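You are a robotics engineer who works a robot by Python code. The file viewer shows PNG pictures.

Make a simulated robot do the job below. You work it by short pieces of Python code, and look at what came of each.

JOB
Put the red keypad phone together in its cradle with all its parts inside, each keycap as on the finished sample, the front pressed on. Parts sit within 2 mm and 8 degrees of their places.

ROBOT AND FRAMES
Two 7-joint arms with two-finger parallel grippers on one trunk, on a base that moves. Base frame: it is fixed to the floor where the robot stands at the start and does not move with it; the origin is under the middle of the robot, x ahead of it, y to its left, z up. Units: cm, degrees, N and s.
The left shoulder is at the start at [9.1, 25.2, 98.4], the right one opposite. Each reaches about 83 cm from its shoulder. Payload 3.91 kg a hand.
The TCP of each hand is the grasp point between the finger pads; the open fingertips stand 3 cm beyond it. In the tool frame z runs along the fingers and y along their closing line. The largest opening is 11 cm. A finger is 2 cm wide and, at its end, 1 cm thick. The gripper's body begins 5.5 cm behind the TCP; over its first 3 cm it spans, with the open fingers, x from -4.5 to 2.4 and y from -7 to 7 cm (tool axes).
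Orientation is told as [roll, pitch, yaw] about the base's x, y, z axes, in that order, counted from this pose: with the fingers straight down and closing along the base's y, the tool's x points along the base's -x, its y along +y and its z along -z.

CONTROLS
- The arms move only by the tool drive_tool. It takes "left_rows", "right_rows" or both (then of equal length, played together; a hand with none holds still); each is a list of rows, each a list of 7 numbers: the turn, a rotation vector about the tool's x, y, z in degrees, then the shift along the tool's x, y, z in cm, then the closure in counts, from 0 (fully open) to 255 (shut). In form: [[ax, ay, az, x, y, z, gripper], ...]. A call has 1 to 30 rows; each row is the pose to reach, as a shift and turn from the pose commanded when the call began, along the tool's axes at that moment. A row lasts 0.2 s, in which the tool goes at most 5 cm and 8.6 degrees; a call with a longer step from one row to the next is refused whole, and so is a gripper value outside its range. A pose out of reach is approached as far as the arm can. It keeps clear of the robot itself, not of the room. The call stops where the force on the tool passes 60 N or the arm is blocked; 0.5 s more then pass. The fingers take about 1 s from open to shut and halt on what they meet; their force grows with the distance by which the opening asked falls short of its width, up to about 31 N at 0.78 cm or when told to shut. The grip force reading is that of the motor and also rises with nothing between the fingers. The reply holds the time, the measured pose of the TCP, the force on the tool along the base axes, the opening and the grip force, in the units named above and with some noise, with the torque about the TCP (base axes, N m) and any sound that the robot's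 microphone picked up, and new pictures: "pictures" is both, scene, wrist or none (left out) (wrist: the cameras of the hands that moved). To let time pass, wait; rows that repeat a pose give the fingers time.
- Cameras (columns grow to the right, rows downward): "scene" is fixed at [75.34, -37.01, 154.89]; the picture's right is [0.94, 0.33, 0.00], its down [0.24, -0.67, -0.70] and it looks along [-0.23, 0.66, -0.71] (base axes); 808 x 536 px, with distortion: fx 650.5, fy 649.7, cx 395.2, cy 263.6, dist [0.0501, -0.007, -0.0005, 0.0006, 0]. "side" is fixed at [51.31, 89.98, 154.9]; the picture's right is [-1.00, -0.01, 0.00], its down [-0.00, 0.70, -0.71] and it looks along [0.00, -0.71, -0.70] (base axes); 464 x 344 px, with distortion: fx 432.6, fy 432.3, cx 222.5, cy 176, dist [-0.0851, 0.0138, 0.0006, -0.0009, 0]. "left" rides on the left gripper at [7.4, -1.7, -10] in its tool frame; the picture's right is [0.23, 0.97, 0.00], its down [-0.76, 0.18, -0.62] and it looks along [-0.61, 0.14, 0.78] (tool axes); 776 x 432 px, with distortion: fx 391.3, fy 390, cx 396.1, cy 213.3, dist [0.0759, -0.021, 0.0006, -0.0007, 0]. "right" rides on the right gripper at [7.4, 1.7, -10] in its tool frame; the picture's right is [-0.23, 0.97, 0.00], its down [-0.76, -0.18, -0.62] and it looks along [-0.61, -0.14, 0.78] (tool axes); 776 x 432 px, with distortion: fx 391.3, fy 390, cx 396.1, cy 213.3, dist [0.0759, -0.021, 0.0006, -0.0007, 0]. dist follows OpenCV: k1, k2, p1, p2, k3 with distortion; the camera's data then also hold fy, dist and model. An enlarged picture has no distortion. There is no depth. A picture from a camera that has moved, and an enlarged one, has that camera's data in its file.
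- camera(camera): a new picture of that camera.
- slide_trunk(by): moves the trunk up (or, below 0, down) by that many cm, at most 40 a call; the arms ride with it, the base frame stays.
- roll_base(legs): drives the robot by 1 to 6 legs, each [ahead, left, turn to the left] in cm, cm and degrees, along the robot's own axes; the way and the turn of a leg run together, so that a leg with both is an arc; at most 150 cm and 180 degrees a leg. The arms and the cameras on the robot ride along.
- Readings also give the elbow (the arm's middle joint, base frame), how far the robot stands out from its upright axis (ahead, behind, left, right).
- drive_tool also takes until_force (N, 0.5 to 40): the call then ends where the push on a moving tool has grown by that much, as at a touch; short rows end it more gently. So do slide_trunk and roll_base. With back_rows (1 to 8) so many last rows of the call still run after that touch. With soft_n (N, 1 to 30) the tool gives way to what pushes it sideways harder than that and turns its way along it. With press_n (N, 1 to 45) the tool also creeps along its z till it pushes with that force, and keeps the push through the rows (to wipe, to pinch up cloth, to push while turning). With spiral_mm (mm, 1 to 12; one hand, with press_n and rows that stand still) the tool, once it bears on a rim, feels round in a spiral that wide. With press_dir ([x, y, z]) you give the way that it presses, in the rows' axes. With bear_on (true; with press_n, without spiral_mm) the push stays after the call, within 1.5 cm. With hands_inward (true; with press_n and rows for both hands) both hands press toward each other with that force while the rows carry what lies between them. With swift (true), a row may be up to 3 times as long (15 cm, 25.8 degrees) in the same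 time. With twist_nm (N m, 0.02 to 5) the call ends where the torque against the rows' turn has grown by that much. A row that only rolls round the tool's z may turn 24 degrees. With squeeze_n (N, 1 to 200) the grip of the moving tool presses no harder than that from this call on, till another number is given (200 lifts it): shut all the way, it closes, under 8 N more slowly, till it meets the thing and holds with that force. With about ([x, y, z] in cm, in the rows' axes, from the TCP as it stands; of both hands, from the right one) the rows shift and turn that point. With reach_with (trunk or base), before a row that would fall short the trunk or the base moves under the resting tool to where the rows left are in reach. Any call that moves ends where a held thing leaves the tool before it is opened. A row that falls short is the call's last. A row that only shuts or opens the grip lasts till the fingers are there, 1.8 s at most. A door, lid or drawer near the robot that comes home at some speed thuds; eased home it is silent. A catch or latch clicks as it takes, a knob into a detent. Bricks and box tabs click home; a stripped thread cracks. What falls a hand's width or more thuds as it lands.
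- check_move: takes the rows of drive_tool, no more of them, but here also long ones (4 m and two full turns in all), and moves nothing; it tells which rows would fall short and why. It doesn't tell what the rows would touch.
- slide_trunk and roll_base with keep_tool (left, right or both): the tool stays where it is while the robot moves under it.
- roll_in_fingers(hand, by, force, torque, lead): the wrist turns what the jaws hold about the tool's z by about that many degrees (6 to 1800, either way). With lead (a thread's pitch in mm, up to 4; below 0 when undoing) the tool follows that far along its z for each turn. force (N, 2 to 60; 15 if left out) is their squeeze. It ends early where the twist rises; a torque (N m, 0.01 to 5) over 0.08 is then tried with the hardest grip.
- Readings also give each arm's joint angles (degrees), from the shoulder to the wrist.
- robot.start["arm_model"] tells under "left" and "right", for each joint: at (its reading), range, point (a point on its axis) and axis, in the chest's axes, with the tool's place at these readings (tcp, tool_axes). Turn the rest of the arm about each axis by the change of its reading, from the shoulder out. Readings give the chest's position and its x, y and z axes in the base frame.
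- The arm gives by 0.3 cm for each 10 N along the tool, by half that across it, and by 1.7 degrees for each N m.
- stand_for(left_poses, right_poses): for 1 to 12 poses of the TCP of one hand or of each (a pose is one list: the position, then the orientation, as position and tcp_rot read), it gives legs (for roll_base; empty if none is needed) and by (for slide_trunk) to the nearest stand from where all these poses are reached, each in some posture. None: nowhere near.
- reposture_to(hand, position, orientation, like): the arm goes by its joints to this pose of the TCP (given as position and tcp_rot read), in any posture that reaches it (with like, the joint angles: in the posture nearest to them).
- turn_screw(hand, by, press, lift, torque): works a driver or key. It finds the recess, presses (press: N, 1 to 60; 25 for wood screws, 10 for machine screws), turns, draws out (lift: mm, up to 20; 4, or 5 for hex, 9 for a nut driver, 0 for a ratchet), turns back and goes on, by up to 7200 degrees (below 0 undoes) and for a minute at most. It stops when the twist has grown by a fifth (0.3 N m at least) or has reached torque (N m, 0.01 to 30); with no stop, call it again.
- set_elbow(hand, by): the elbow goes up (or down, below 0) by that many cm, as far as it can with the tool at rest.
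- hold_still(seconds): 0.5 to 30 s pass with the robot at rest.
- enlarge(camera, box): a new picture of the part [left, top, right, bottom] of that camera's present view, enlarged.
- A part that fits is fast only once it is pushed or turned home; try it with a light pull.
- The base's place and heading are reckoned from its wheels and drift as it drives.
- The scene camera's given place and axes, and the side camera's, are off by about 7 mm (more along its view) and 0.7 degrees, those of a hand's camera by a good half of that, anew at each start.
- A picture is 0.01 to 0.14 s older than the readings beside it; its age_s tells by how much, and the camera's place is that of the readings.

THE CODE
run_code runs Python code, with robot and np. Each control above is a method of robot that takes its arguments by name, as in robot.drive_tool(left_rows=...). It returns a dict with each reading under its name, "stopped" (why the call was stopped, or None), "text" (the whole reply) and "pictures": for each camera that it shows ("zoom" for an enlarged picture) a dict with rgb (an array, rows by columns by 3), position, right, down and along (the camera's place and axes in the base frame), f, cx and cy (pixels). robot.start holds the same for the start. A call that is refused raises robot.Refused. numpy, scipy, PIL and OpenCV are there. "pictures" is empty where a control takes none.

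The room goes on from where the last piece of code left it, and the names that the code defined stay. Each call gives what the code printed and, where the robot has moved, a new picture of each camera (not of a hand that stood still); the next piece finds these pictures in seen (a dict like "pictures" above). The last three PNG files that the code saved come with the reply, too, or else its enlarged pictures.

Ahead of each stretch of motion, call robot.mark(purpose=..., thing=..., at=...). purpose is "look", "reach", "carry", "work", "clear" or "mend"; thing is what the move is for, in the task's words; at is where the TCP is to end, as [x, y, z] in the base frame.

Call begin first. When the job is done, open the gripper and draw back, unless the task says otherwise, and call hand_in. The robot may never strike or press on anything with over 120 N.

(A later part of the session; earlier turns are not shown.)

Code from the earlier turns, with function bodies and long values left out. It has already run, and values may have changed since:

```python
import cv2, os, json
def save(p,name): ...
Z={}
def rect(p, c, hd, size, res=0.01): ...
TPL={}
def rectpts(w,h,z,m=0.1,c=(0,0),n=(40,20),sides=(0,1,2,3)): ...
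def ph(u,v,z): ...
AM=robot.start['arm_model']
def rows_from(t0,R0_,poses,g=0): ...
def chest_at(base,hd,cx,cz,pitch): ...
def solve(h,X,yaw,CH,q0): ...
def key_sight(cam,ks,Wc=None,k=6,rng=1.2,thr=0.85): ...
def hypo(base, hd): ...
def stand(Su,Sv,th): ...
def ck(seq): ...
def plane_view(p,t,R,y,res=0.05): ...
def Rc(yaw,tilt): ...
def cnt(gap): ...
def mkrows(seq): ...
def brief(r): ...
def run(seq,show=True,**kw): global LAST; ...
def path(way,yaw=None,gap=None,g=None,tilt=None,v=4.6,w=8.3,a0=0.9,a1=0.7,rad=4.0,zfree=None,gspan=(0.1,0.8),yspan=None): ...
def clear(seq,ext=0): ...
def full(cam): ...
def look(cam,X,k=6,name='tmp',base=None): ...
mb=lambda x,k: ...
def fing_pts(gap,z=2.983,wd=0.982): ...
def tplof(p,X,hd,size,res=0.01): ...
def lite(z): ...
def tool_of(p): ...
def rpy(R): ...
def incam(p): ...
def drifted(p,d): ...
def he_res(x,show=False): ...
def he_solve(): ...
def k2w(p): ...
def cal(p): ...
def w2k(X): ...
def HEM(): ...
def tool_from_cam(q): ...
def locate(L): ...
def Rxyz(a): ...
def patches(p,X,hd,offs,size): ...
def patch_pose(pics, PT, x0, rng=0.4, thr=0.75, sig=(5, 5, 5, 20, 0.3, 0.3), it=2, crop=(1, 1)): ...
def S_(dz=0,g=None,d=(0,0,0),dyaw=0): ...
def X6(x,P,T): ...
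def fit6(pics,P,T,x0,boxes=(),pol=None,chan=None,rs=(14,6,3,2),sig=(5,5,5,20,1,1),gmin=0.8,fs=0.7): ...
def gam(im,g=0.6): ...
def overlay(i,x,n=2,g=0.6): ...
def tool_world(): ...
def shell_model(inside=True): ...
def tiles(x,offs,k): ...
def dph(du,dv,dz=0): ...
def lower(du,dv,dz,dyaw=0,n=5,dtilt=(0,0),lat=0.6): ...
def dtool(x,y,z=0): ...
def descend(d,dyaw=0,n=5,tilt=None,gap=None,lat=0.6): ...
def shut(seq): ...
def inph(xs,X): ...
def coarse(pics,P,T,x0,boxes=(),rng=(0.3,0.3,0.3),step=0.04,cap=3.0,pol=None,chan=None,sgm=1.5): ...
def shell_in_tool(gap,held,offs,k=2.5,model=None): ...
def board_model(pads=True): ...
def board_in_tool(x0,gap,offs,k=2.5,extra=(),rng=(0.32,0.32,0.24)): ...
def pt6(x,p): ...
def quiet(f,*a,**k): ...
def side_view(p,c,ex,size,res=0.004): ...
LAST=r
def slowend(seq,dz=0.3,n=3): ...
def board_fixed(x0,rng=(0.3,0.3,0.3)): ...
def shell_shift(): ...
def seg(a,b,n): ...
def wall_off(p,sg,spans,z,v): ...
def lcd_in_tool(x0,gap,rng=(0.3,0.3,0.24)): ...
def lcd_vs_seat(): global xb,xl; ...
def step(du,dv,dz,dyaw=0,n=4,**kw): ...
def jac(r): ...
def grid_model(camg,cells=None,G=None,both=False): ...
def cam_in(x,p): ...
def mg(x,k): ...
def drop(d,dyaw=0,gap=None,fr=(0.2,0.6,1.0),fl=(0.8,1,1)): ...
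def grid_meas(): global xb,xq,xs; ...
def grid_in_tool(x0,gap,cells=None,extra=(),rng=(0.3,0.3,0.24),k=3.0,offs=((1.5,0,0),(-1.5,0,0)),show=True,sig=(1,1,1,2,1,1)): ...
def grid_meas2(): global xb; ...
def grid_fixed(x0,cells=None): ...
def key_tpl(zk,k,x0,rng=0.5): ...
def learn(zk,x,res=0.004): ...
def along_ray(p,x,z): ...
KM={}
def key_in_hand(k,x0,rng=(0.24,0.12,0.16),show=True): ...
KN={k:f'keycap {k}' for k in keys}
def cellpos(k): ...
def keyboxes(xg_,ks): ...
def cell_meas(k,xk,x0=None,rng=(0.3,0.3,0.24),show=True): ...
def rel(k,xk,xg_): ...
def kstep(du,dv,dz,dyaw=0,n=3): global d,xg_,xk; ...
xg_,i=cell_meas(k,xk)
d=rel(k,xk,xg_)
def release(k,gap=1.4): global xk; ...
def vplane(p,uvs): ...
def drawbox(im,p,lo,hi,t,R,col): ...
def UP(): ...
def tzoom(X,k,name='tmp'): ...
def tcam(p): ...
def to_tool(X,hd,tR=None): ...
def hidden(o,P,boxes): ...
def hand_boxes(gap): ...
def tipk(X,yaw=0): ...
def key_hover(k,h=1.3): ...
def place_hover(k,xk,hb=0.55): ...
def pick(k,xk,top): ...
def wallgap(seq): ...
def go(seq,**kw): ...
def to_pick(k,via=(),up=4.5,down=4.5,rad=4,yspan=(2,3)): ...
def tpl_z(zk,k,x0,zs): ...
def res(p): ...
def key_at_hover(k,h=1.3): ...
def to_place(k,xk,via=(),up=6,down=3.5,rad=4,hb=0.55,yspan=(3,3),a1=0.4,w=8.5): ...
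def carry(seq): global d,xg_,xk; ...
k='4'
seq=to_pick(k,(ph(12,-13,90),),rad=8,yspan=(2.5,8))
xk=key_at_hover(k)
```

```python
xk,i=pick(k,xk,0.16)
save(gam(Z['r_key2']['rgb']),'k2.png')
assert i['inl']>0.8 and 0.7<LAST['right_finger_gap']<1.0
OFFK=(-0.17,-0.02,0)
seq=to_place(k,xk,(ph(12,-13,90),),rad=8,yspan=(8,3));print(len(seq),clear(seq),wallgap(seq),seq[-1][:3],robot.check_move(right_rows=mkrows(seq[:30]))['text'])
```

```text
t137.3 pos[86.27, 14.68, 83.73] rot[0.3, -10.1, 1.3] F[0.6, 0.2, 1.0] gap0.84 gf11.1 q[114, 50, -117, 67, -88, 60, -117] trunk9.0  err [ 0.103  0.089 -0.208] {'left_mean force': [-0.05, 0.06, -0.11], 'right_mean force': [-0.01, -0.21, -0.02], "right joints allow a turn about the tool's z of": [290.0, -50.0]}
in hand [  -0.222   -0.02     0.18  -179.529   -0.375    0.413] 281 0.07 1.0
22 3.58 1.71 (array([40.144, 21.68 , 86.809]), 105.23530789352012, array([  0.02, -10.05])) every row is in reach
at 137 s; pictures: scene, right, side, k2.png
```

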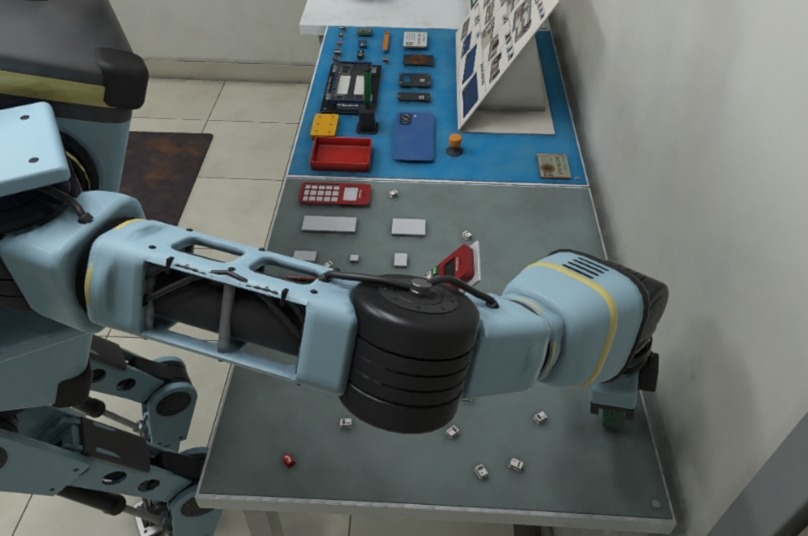

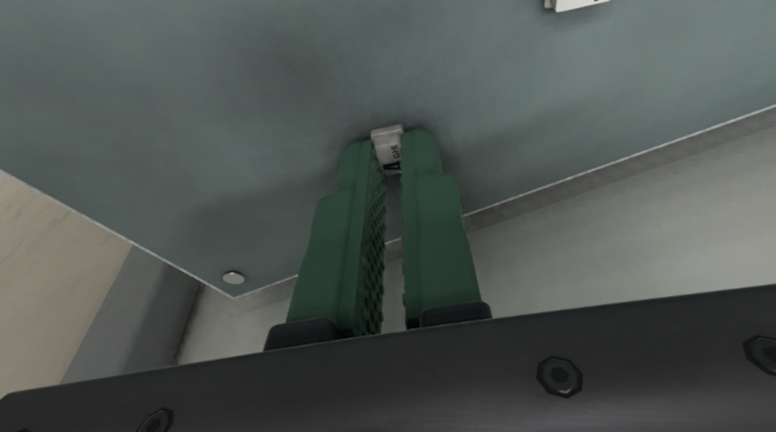

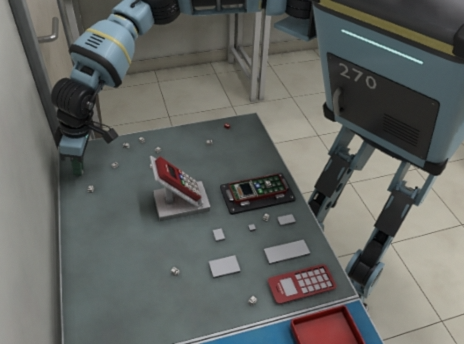

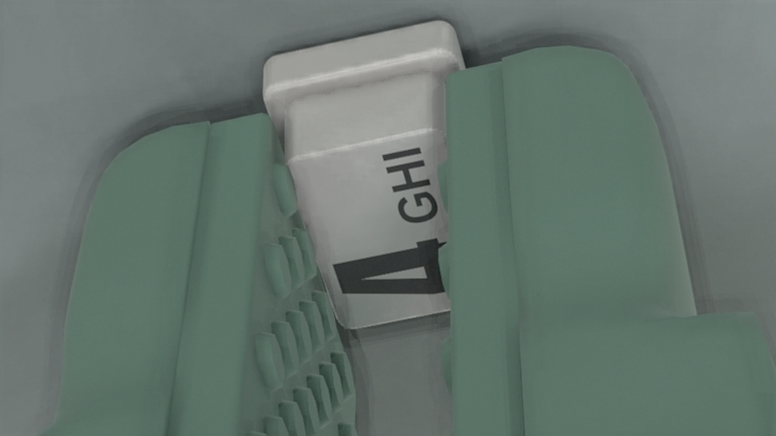

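```python
i=carry(seq);save(overlay(i,xg_,1),'k5.png')
```

```text
t142.2 pos[40.14, 21.76, 86.75] rot[0.0, -10.0, 105.0] F[-0.3, 0.1, -0.6] gap0.84 gf11.6 q[118, 32, -118, 135, -114, 63, -131] trunk9.0  err [-0.004  0.08  -0.059] {"right joints allow a turn about the tool's z of": [330.0, -60.0]}
in hand [  -0.222   -0.021    0.171 -179.603   -0.048    0.459] 288 0.11 1.0
grid [ -2.048  -0.09   -1.239 -88.919   0.109  -0.164] 280 297 0.26 0.91
REL [-0.033  0.124  0.527 -0.684]
at 142 s; pictures: scene, right, side, k2.png, k5.png
```

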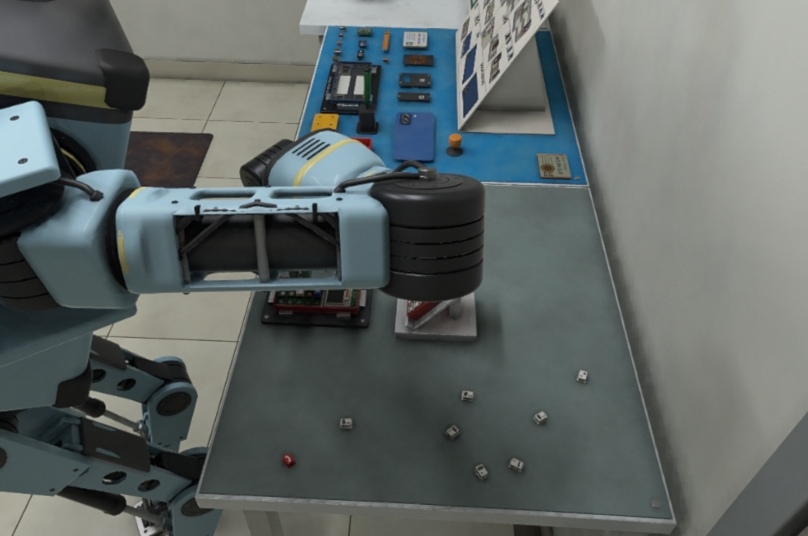

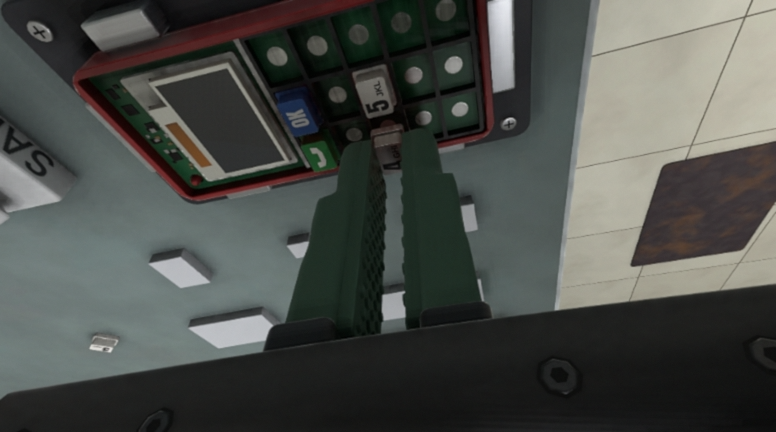

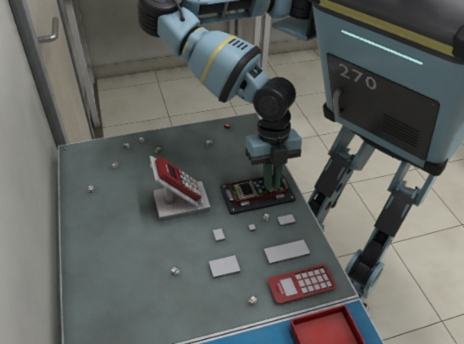

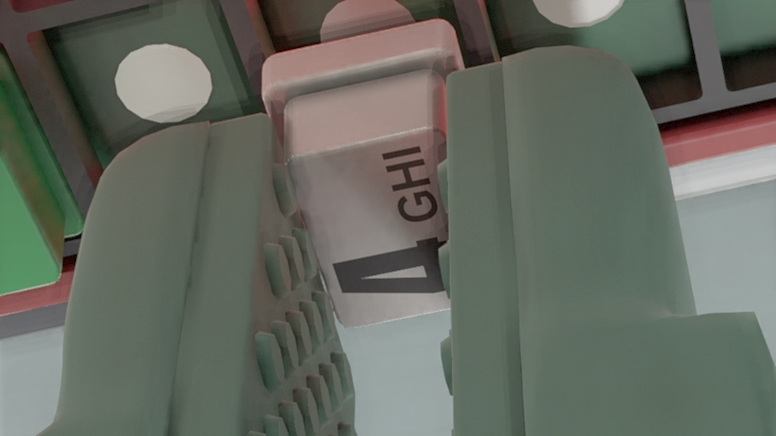

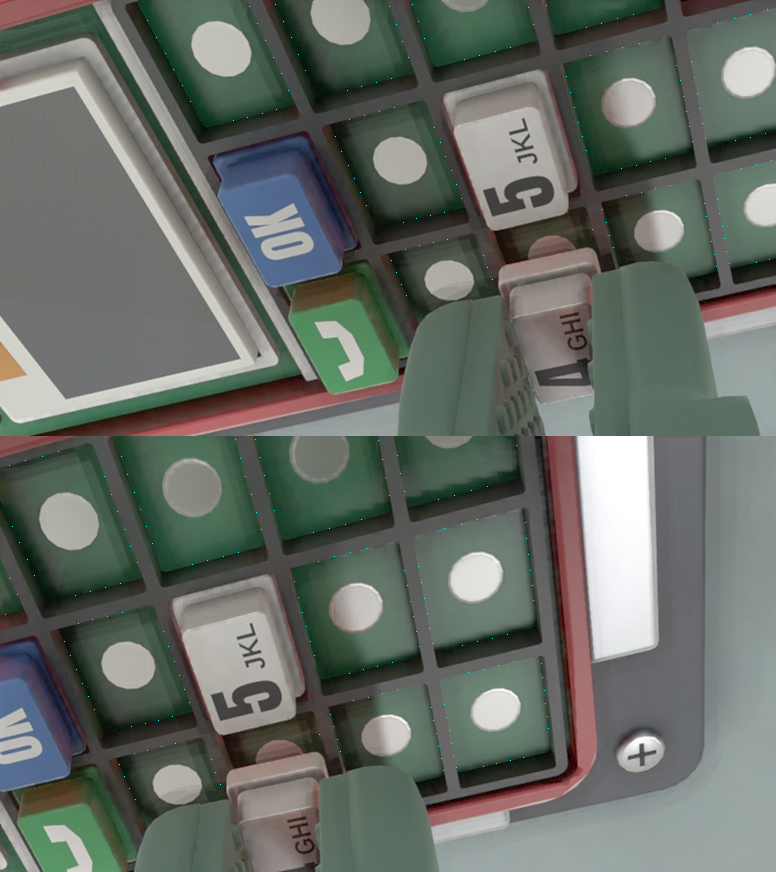

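```python
kstep(0.02,-0.095,-0.39,0.35)
```

```text
cmd [ 0.02  -0.095 -0.39   0.35 ] REL [ 0.098 -0.009  0.132 -0.177] F [-0.824  0.03  -0.5  ] key [  -0.222   -0.021    0.172 -179.596   -0.049    0.444] 1.0 grid 252 0.9 [ 0.063 -0.151]
at 143 s; pictures: scene, right, side, k3.png
```

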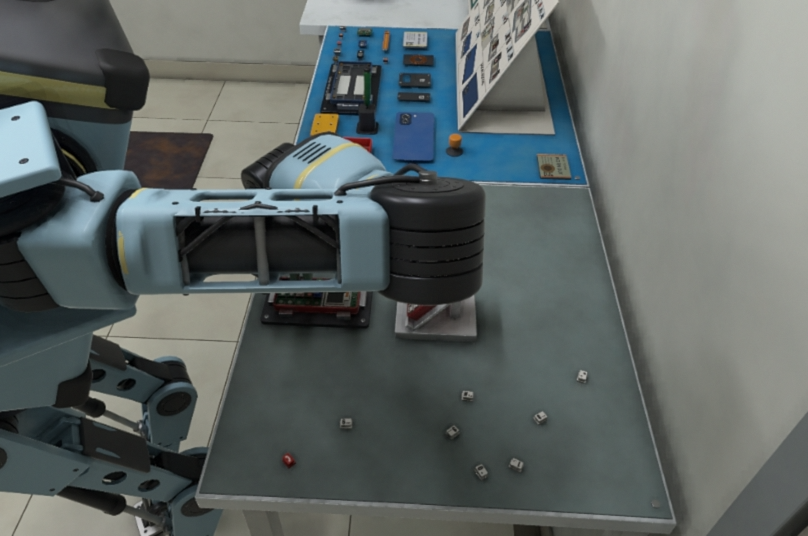

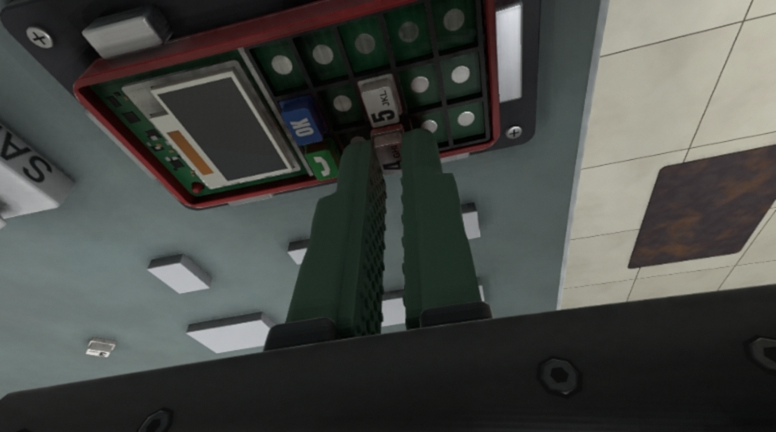

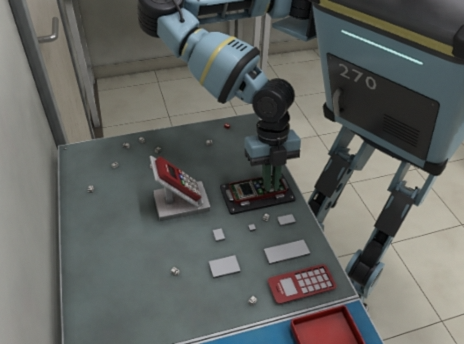

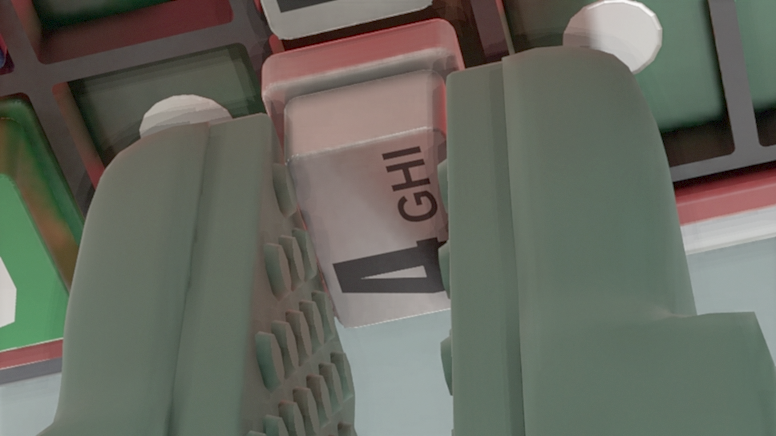

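```python
kstep(-0.075,0.0,-0.05,0,n=2)
if max(abs(d[0]),abs(d[1]))<0.035: kstep(-0.5*d[0],-0.5*d[1],-0.22-d[2],0)
```

```text
cmd [-0.075  0.    -0.05   0.   ] REL [-0.002 -0.013  0.116 -0.195] F [ 0.397 -0.427 -0.4  ] key [  -0.222   -0.021    0.171 -179.597   -0.055    0.456] 1.0 grid 262 0.92 [ 0.063 -0.149]
cmd [ 0.001  0.007 -0.336  0.   ] REL [-0.01  -0.01  -0.197 -0.172] F [0.316 0.013 0.5  ] key [  -0.224   -0.021    0.173 -179.592   -0.064    0.438] 1.0 grid 258 0.93 [ 0.023 -0.169]
at 145 s; pictures: scene, right, side, k3.png
```

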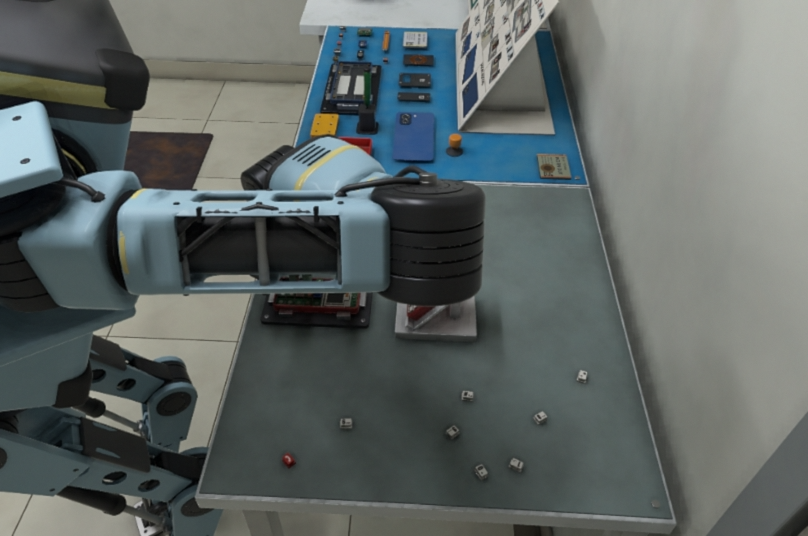

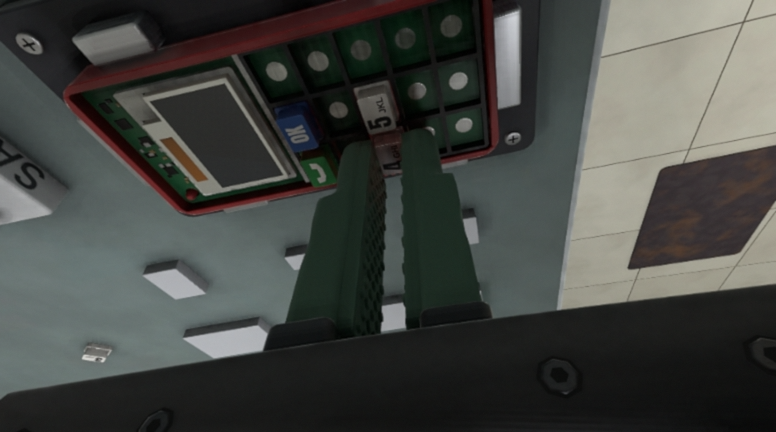

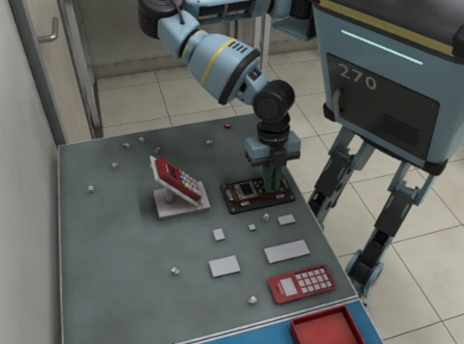

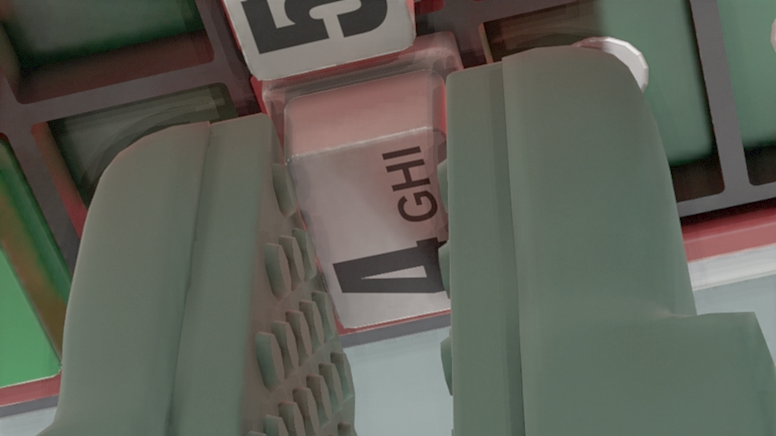

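```python
def reach(seq):
    global xk
    robot.mark(purpose='reach',thing=KN[k],at=[float(a) for a in seq[-1][0]-[0,0,1.5]])
    r=go(seq);xk=key_at_hover(k);save(gam(Z['r_key']['rgb']),'k1.png')
def seated():
    s=rel(k,xk,xg_);return s[2]<-0.28 and max(abs(xk[4]),abs(xk[5]))<2.5
release(k);assert seated()
k='6';TL=0.
seq=to_pick(k,yspan=(2.5,3));print(len(seq),clear(seq),wallgap(seq))
reach(seq)
```

```text
t145.2 pos[40.19, 21.65, 86.03] rot[0.0, -10.0, 105.7] F[-0.4, 0.2, 1.0] gap1.36 gf0.1 q[117, 32, -119, 135, -116, 62, -131] trunk9.0  err [ 0.074  0.07  -0.003] {'left_mean force': [0.03, 0.04, 0.27], 'right_mean force': [0.4, -0.02, 0.06], "right joints allow a turn about the tool's z of": [340.0, -60.0]}
in hand [  -0.225   -0.018    0.038 -179.241   -0.184   -0.06 ] 356 0.09 1.0
seat [-0.015 -0.018 -0.333  0.179]
16 8.88 34.59
Traceback (most recent call last):
  File "code114", line 10, in <module>
    reach(seq)
    ~~~~~^^^^^
  File "code114", line 4, in reach
    r=go(seq);xk=key_at_hover(k);save(gam(Z['r_key']['rgb']),'k1.png')
  File "code101", line 47, in go
    return go0(seq,**kw)
  File "code26", line 58, in go
    tx=robot.check_move(right_rows=mkrows(seq[:n]))['text'];assert 'every row' in tx,tx
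                                                                   ^^^^^^^^^^^^^^^^^
AssertionError: right hand would fall short: row 7, 8, 9, 10, 11, 12 (row 7: joint 4 at its end (1 is at the shoulder); short by 2.1 cm and 7.0 degrees; another posture of the arm reaches the last pose; with reach_with the robot looks for a place from which the rows are in reach)
at 145 s; pictures: scene, right, side, k4.png
```

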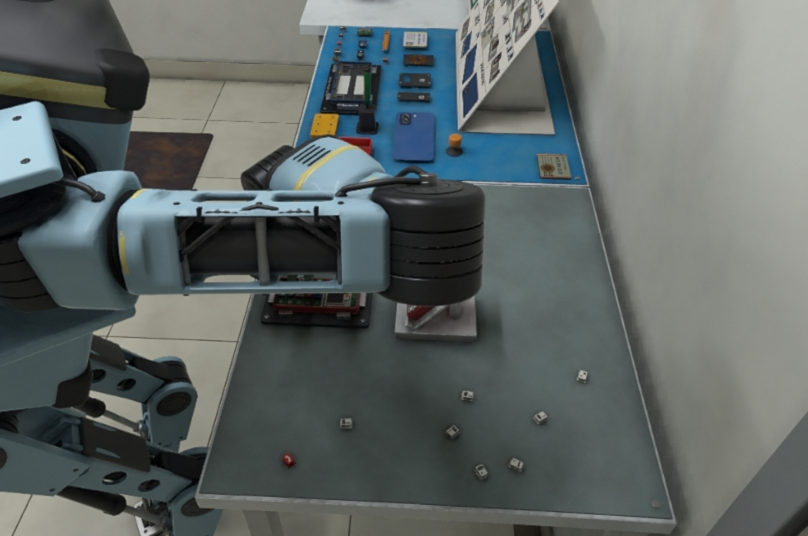

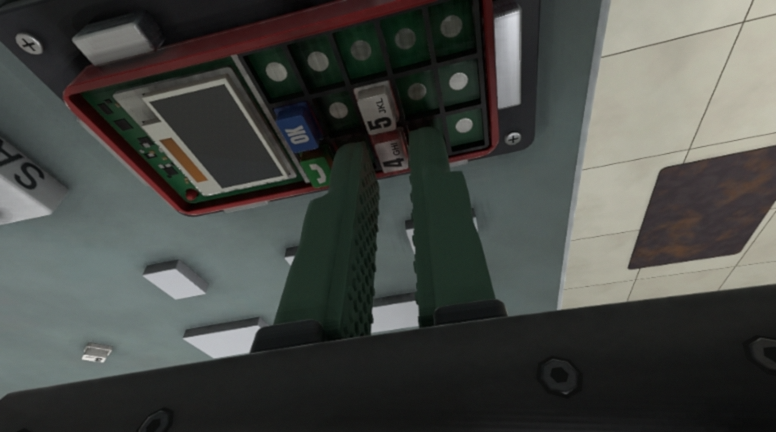

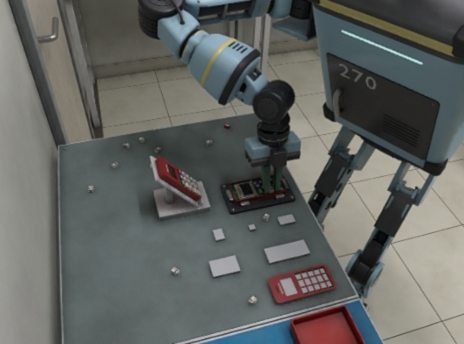

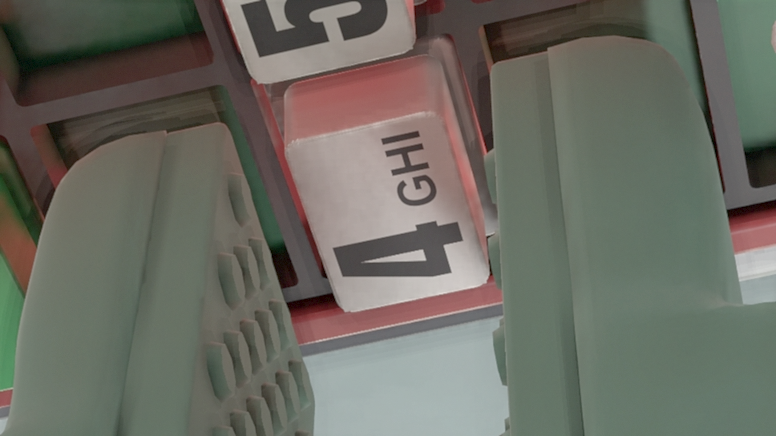

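```python
for via,dn in [((ph(6,-5,89),),4.5),((ph(7,-7,89),),3.5),((ph(8,-9,89),),3.5),((ph(6,-3,89),ph(9,-14,88)),3)]:
    seq=to_pick(k,via,down=dn,up=3.5,rad=6,yspan=(2,3));print(len(seq),clear(seq),robot.check_move(right_rows=mkrows(seq))['text'][:150])
print(AM['right']['range'])
```

```text
16 4.47 every row is in reach
15 4.51 every row is in reach
15 4.52 every row is in reach
16 3.14 every row is in reach
[[-66.0, 170.0], [-23.0, 147.0], [-147.0, 147.0], [2.0, 144.0], [-164.0, 164.0], [-115.0, 115.0], [-172.0, 172.0]]
at 145 s; pictures: scene, side
```

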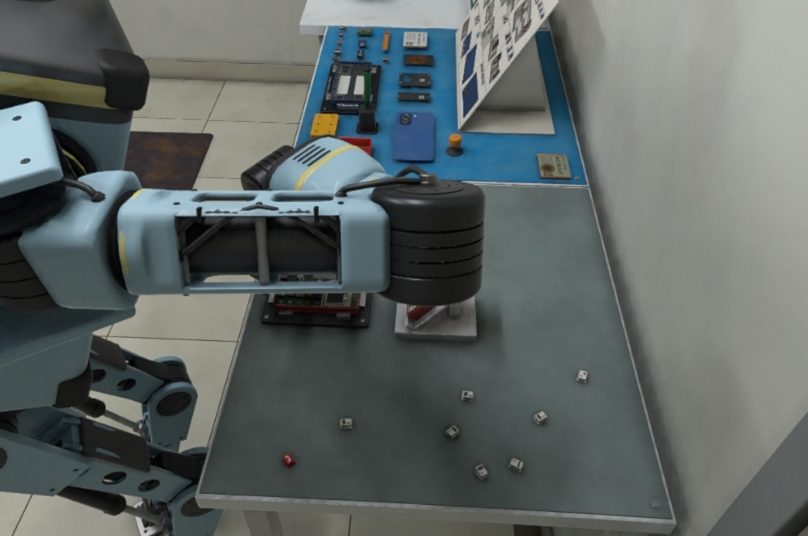

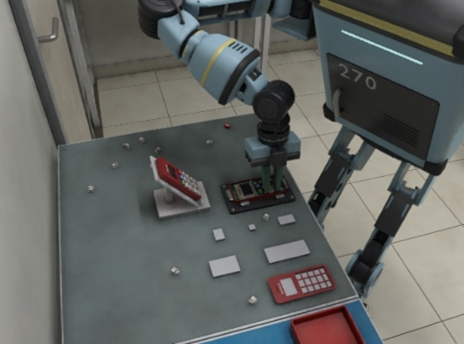

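```python
seq=to_pick(k,(ph(7,-7,89),),down=3.5,up=4.5,rad=6,yspan=(2,3));print(len(seq),clear(seq))
reach(seq)
```

```text
16 4.62
t148.8 pos[55.09, 3.3, 85.38] rot[0.3, 0.0, 21.8] F[0.3, 0.2, -0.7] gap1.93 gf0.0 q[121, 80, -125, 140, -112, 71, -93] trunk9.0  err [0.091 0.082 0.043] {"right joints allow a turn about the tool's z of": [260.0, -80.0]}
6 tpl 0.916 [-0.253 -0.134 -1.433  0.113] z cmd/read/(map)/scale [-1.3, -1.39, -1.52]
at 149 s; pictures: scene, right, side, k1.png
```

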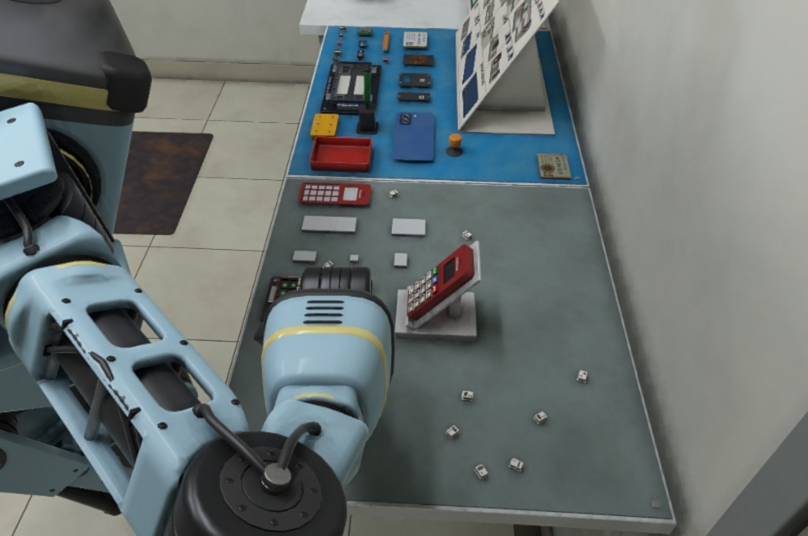

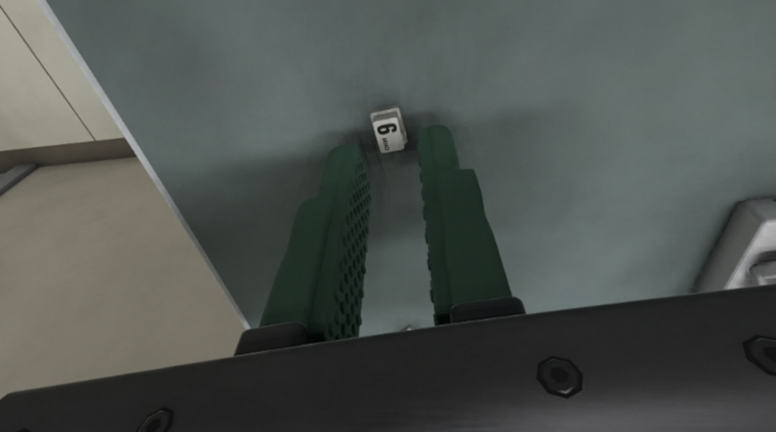

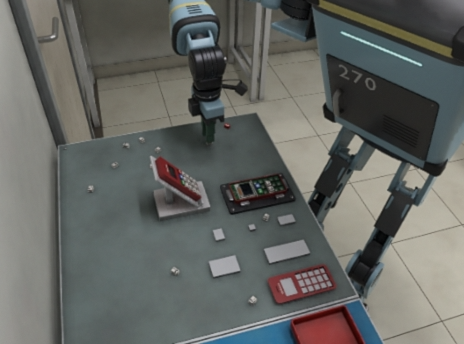

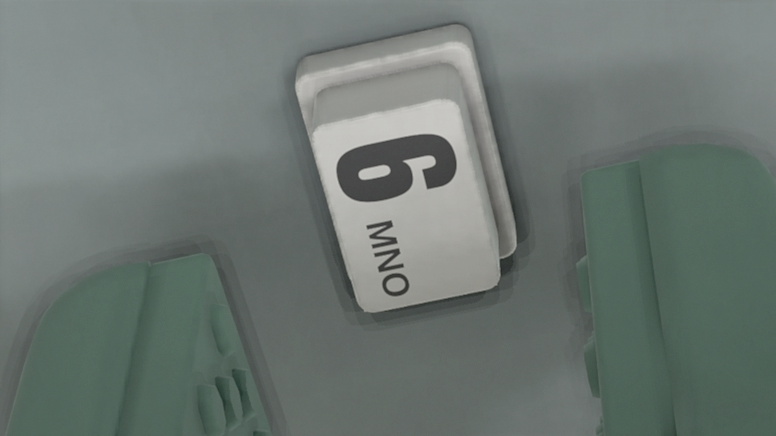

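```python
def outline(zk,x,k):
    sz=(1.289,0.896) if k in('green','red','ok') else (1.298,0.902)
    x1,i=fit6([zk],*rectpts(*sz,0,0.15,n=(30,20)),x,hand_boxes(LAST['right_finger_gap']),rs=(4,3,2),sig=(1,1,1,3,0.01,0.01));return x1,i
zk=tcam(Z['r_key']);x1,i=outline(zk,xk,k);print(x1,i['inl'],along_ray(zk,x1,xk[2]),xk)
a=rect(zk,xk[:3],xk[3],(1.8,1.4),0.004);b=cv2.resize(TPL[k],None,fx=2.5,fy=2.5)
a=gam(np.ascontiguousarray(a).astype(np.uint8));h_,w_=a.shape[:2];cv2.rectangle(a,(int(w_/2-162),int(h_/2-113)),(int(w_/2+162),int(h_/2+113)),(255,0,0),1)
b=gam(np.ascontiguousarray(b).astype(np.uint8));h_,w_=b.shape[:2];cv2.rectangle(b,(int(w_/2-162),int(h_/2-113)),(int(w_/2+162),int(h_/2+113)),(255,0,0),1)
o_=np.zeros((max(a.shape[0],b.shape[0]),a.shape[1]+b.shape[1],3),np.uint8);o_[:a.shape[0],:a.shape[1]]=a;o_[:b.shape[0],a.shape[1]:]=b;save(o_,'k6.png')
```

```text
[-0.38  -0.097 -1.192 -0.584 -0.001  0.001] 0.9905660377358491 [-0.259 -0.13  -1.433 -0.584 -0.001  0.001] [-0.253 -0.134 -1.433  0.113  0.     0.   ]
at 149 s; pictures: k6.png
```

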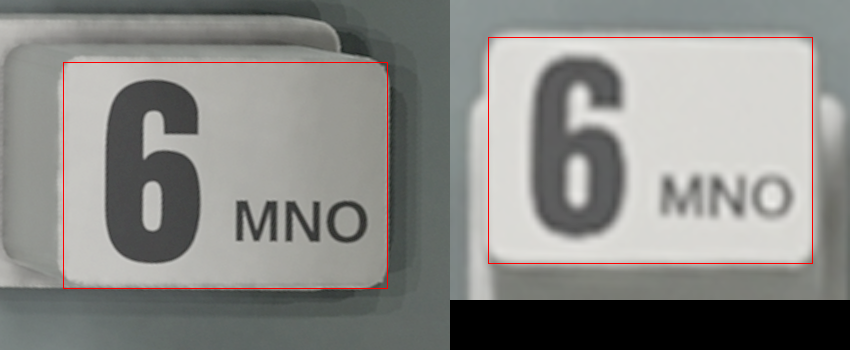

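```python
xk=along_ray(zk,x1,-1.39);xk[3]=-0.4;xk[4:]=0;KM[k]=learn(zk,xk)
xk,i=pick(k,xk,0.2)
assert i['inl']>0.8 and 0.7<LAST['right_finger_gap']<1.0
OFFK=(-0.14,0.06,0)
seq=to_place(k,xk,(ph(6.5,-8,89),),up=4,rad=6,yspan=(2,3));print(len(seq),clear(seq))
i=carry(seq)
```

```text
t150.8 pos[55.05, 3.07, 83.62] rot[0.3, 0.1, 21.4] F[-0.9, -0.8, 0.6] gap0.82 gf18.7 q[118, 79, -126, 139, -115, 69, -92] trunk9.0  err [ 0.079 -0.002 -0.127] {'left_mean force': [-0.03, -0.05, 0.03], 'right_mean force': [-0.05, -0.21, -0.18], "right joints allow a turn about the tool's z of": [260.0, -80.0]}
in hand [-0.181 -0.022  0.408 -0.175  1.338 -1.346] 325 0.07 1.0
17 5.43
t154.5 pos[41.24, 18.57, 86.63] rot[0.0, 0.1, -74.1] F[0.4, -0.6, -0.2] gap0.82 gf19.5 q[110, 35, -109, 135, -108, 78, 42] trunk9.0  err [ 0.151 -0.03   0.005] {"right joints allow a turn about the tool's z of": [140.0, -220.0]}
in hand [-0.18  -0.022  0.409 -0.092  1.35  -1.342] 327 0.08 1.0
grid [-1.703 -0.138 -1.016 90.265 -0.254 -0.044] 298 296 0.2 0.83
REL [ 0.128  0.166  0.538 -0.356]
at 155 s; pictures: scene, right, side, k2.png
```

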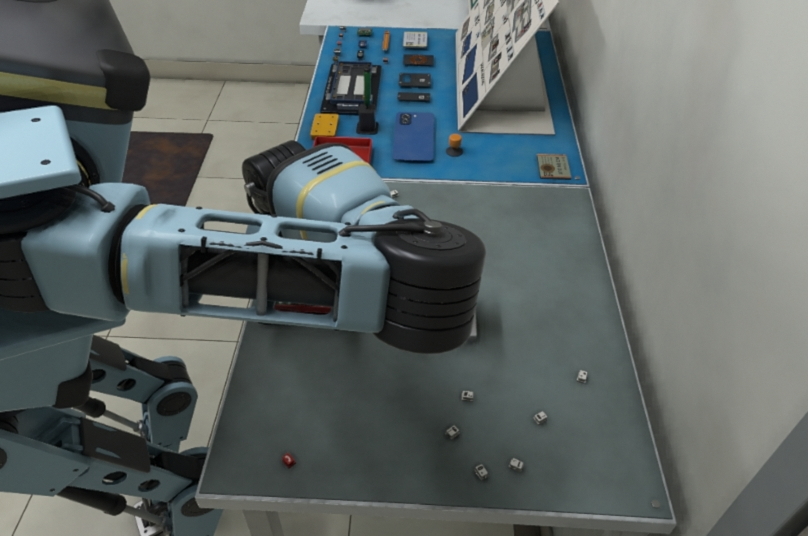

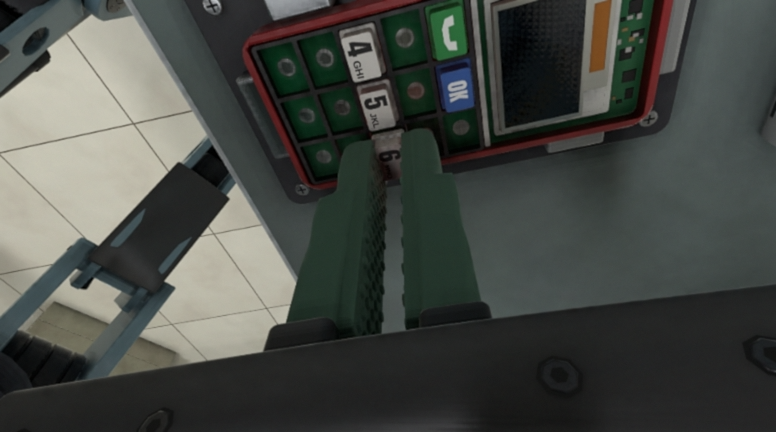

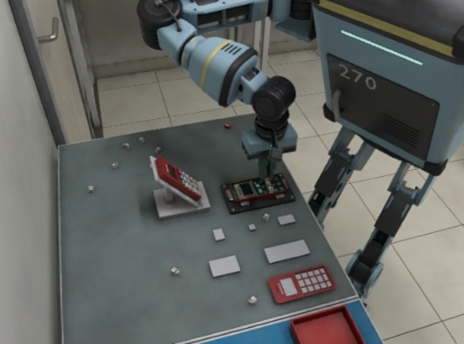

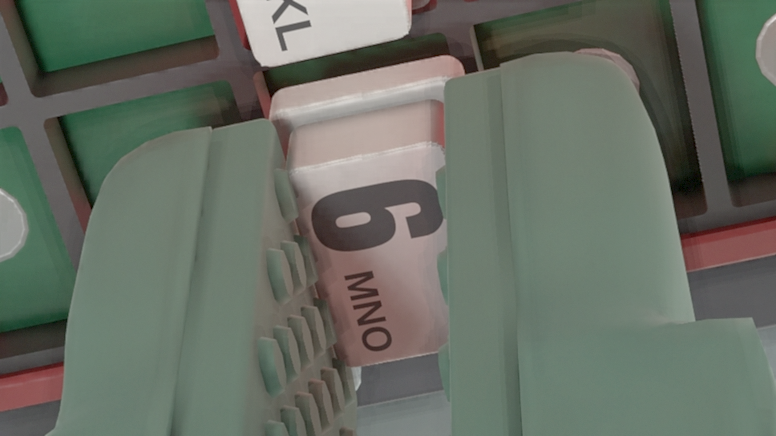

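```python
kstep(-0.1,-0.135,-0.41,0.15)
if max(abs(d[0]),abs(d[1]))<0.035: kstep(-0.5*d[0],-0.5*d[1],-0.16-d[2],0)
```

```text
cmd [-0.1   -0.135 -0.41   0.15 ] REL [ 0.008 -0.049  0.117 -0.345] F [-0.495 -0.273  0.3  ] key [-0.18  -0.022  0.408 -0.074  1.344 -1.349] 1.0 grid 275 0.81 [-0.322 -0.162]
at 155 s; pictures: scene, right, side, k3.png
```

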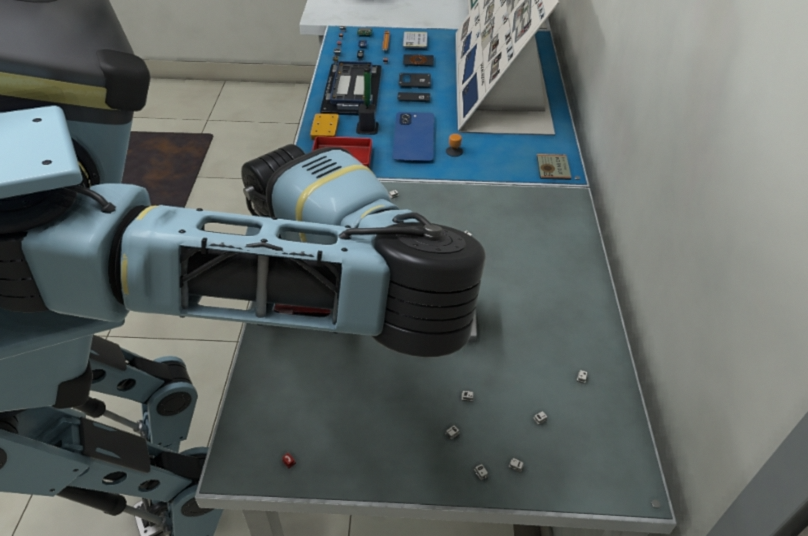

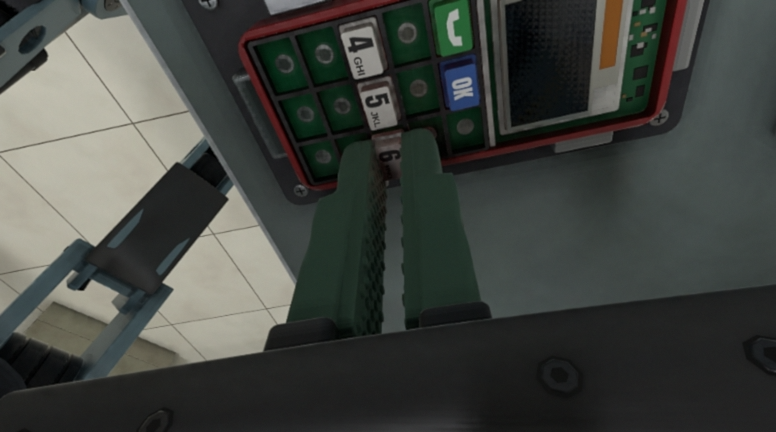

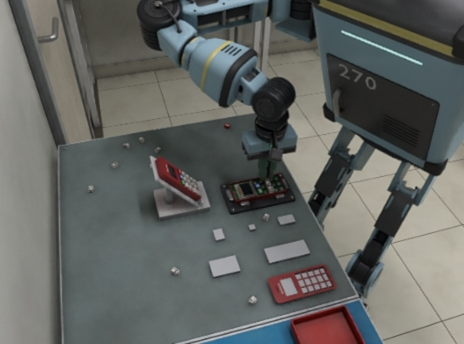

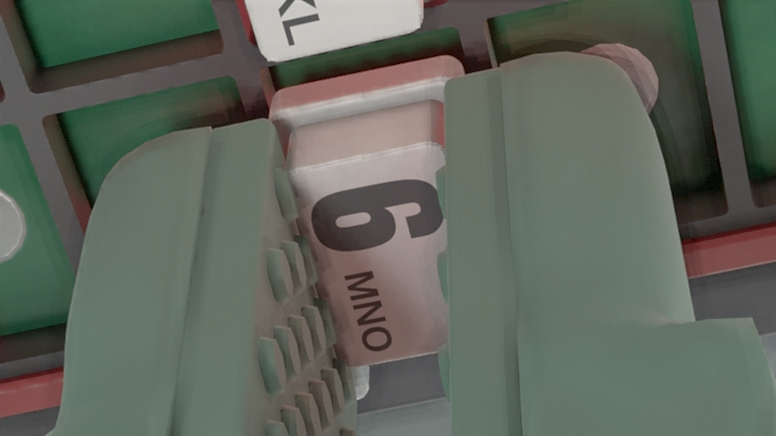

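```python
kstep(0.0,0.03,-0.27,0.1)
```

```text
cmd [ 0.    0.03 -0.27  0.1 ] REL [ 0.016 -0.028 -0.137 -0.299] F [-0.068  0.124  0.4  ] key [-0.18  -0.022  0.409 -0.07   1.33  -1.346] 1.0 grid 273 0.81 [-0.354 -0.092]
at 156 s; pictures: scene, side, k3.png
```

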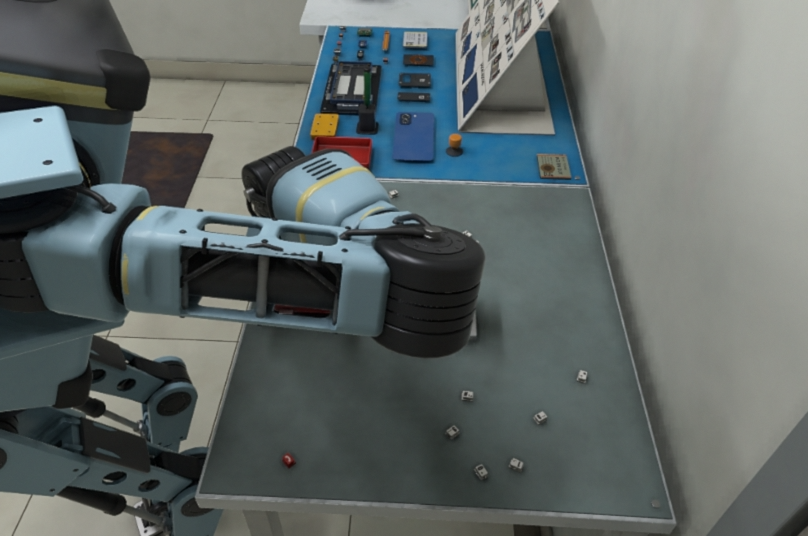

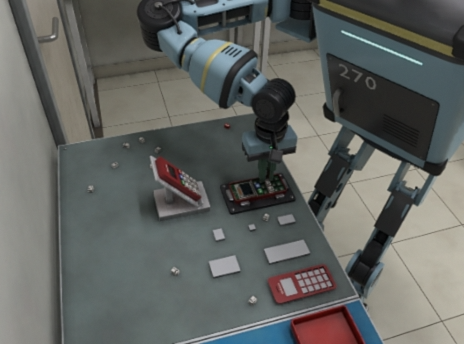

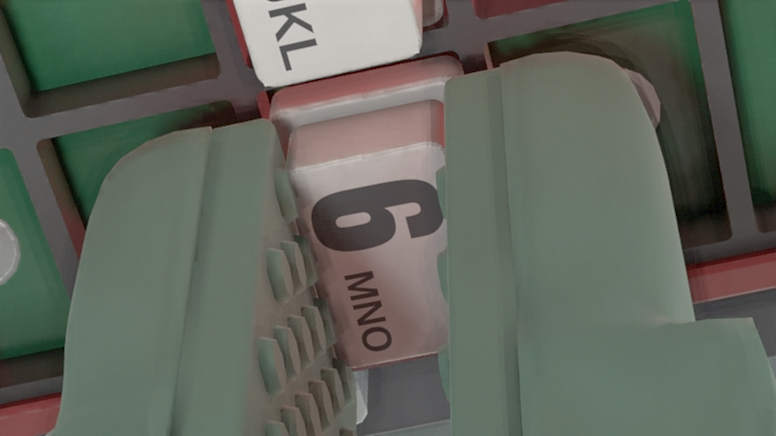

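```python
kstep(0,0.01,-0.08,0,n=2)
assert d[2]<-0.17 and LAST['right_ft_force'][2]<2
release(k);assert seated()
k='*';seq=to_pick(k,(ph(12,-12.5,90),ph(27,-12.5,90)),rad=8);print(len(seq),clear(seq),wallgap(seq))
reach(seq)
```

```text
cmd [ 0.    0.01 -0.08  0.  ] REL [ 0.008 -0.024 -0.233 -0.311] F [ 0.03   0.824 -0.2  ] key [-0.181 -0.022  0.41  -0.063  1.323 -1.341] 1.0 grid 252 0.77 [-0.42  -0.097]
t157.3 pos[41.19, 18.43, 85.81] rot[0.0, 0.2, -74.0] F[0.6, 0.7, 0.3] gap1.42 gf0.1 q[109, 35, -110, 135, -110, 77, 42] trunk9.0  err [ 0.171 -0.051 -0.055] {'left_mean force': [0.56, -0.29, 0.18], 'right_mean force': [-0.16, 0.04, -0.14], "right joints allow a turn about the tool's z of": [150.0, -230.0]}
in hand [-0.157 -0.011  0.243 -0.048  0.32  -0.116] 356 0.06 1.0
seat [ 0.005 -0.03  -0.4   -0.295]
17 3.38 2.19
t161.3 pos[82.51, 20.2, 85.3] rot[-0.3, 0.3, -91.5] F[0.2, -0.9, 0.0] gap2.11 gf0.0 q[108, 44, -103, 60, -85, 73, -27] trunk9.0  err [ 0.168  0.106 -0.025] {"right joints allow a turn about the tool's z of": [200.0, -140.0]}
map ['*', '#'] [-0.061  0.049 -0.012 -0.005] 0.0
* tpl 0.943 [-0.069  0.025 -1.306  0.125] z cmd/read/(map)/scale [-1.3, -1.28, -1.28, -1.4]
at 161 s; pictures: scene, right, side, k3.png, k4.png, k1.png
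```

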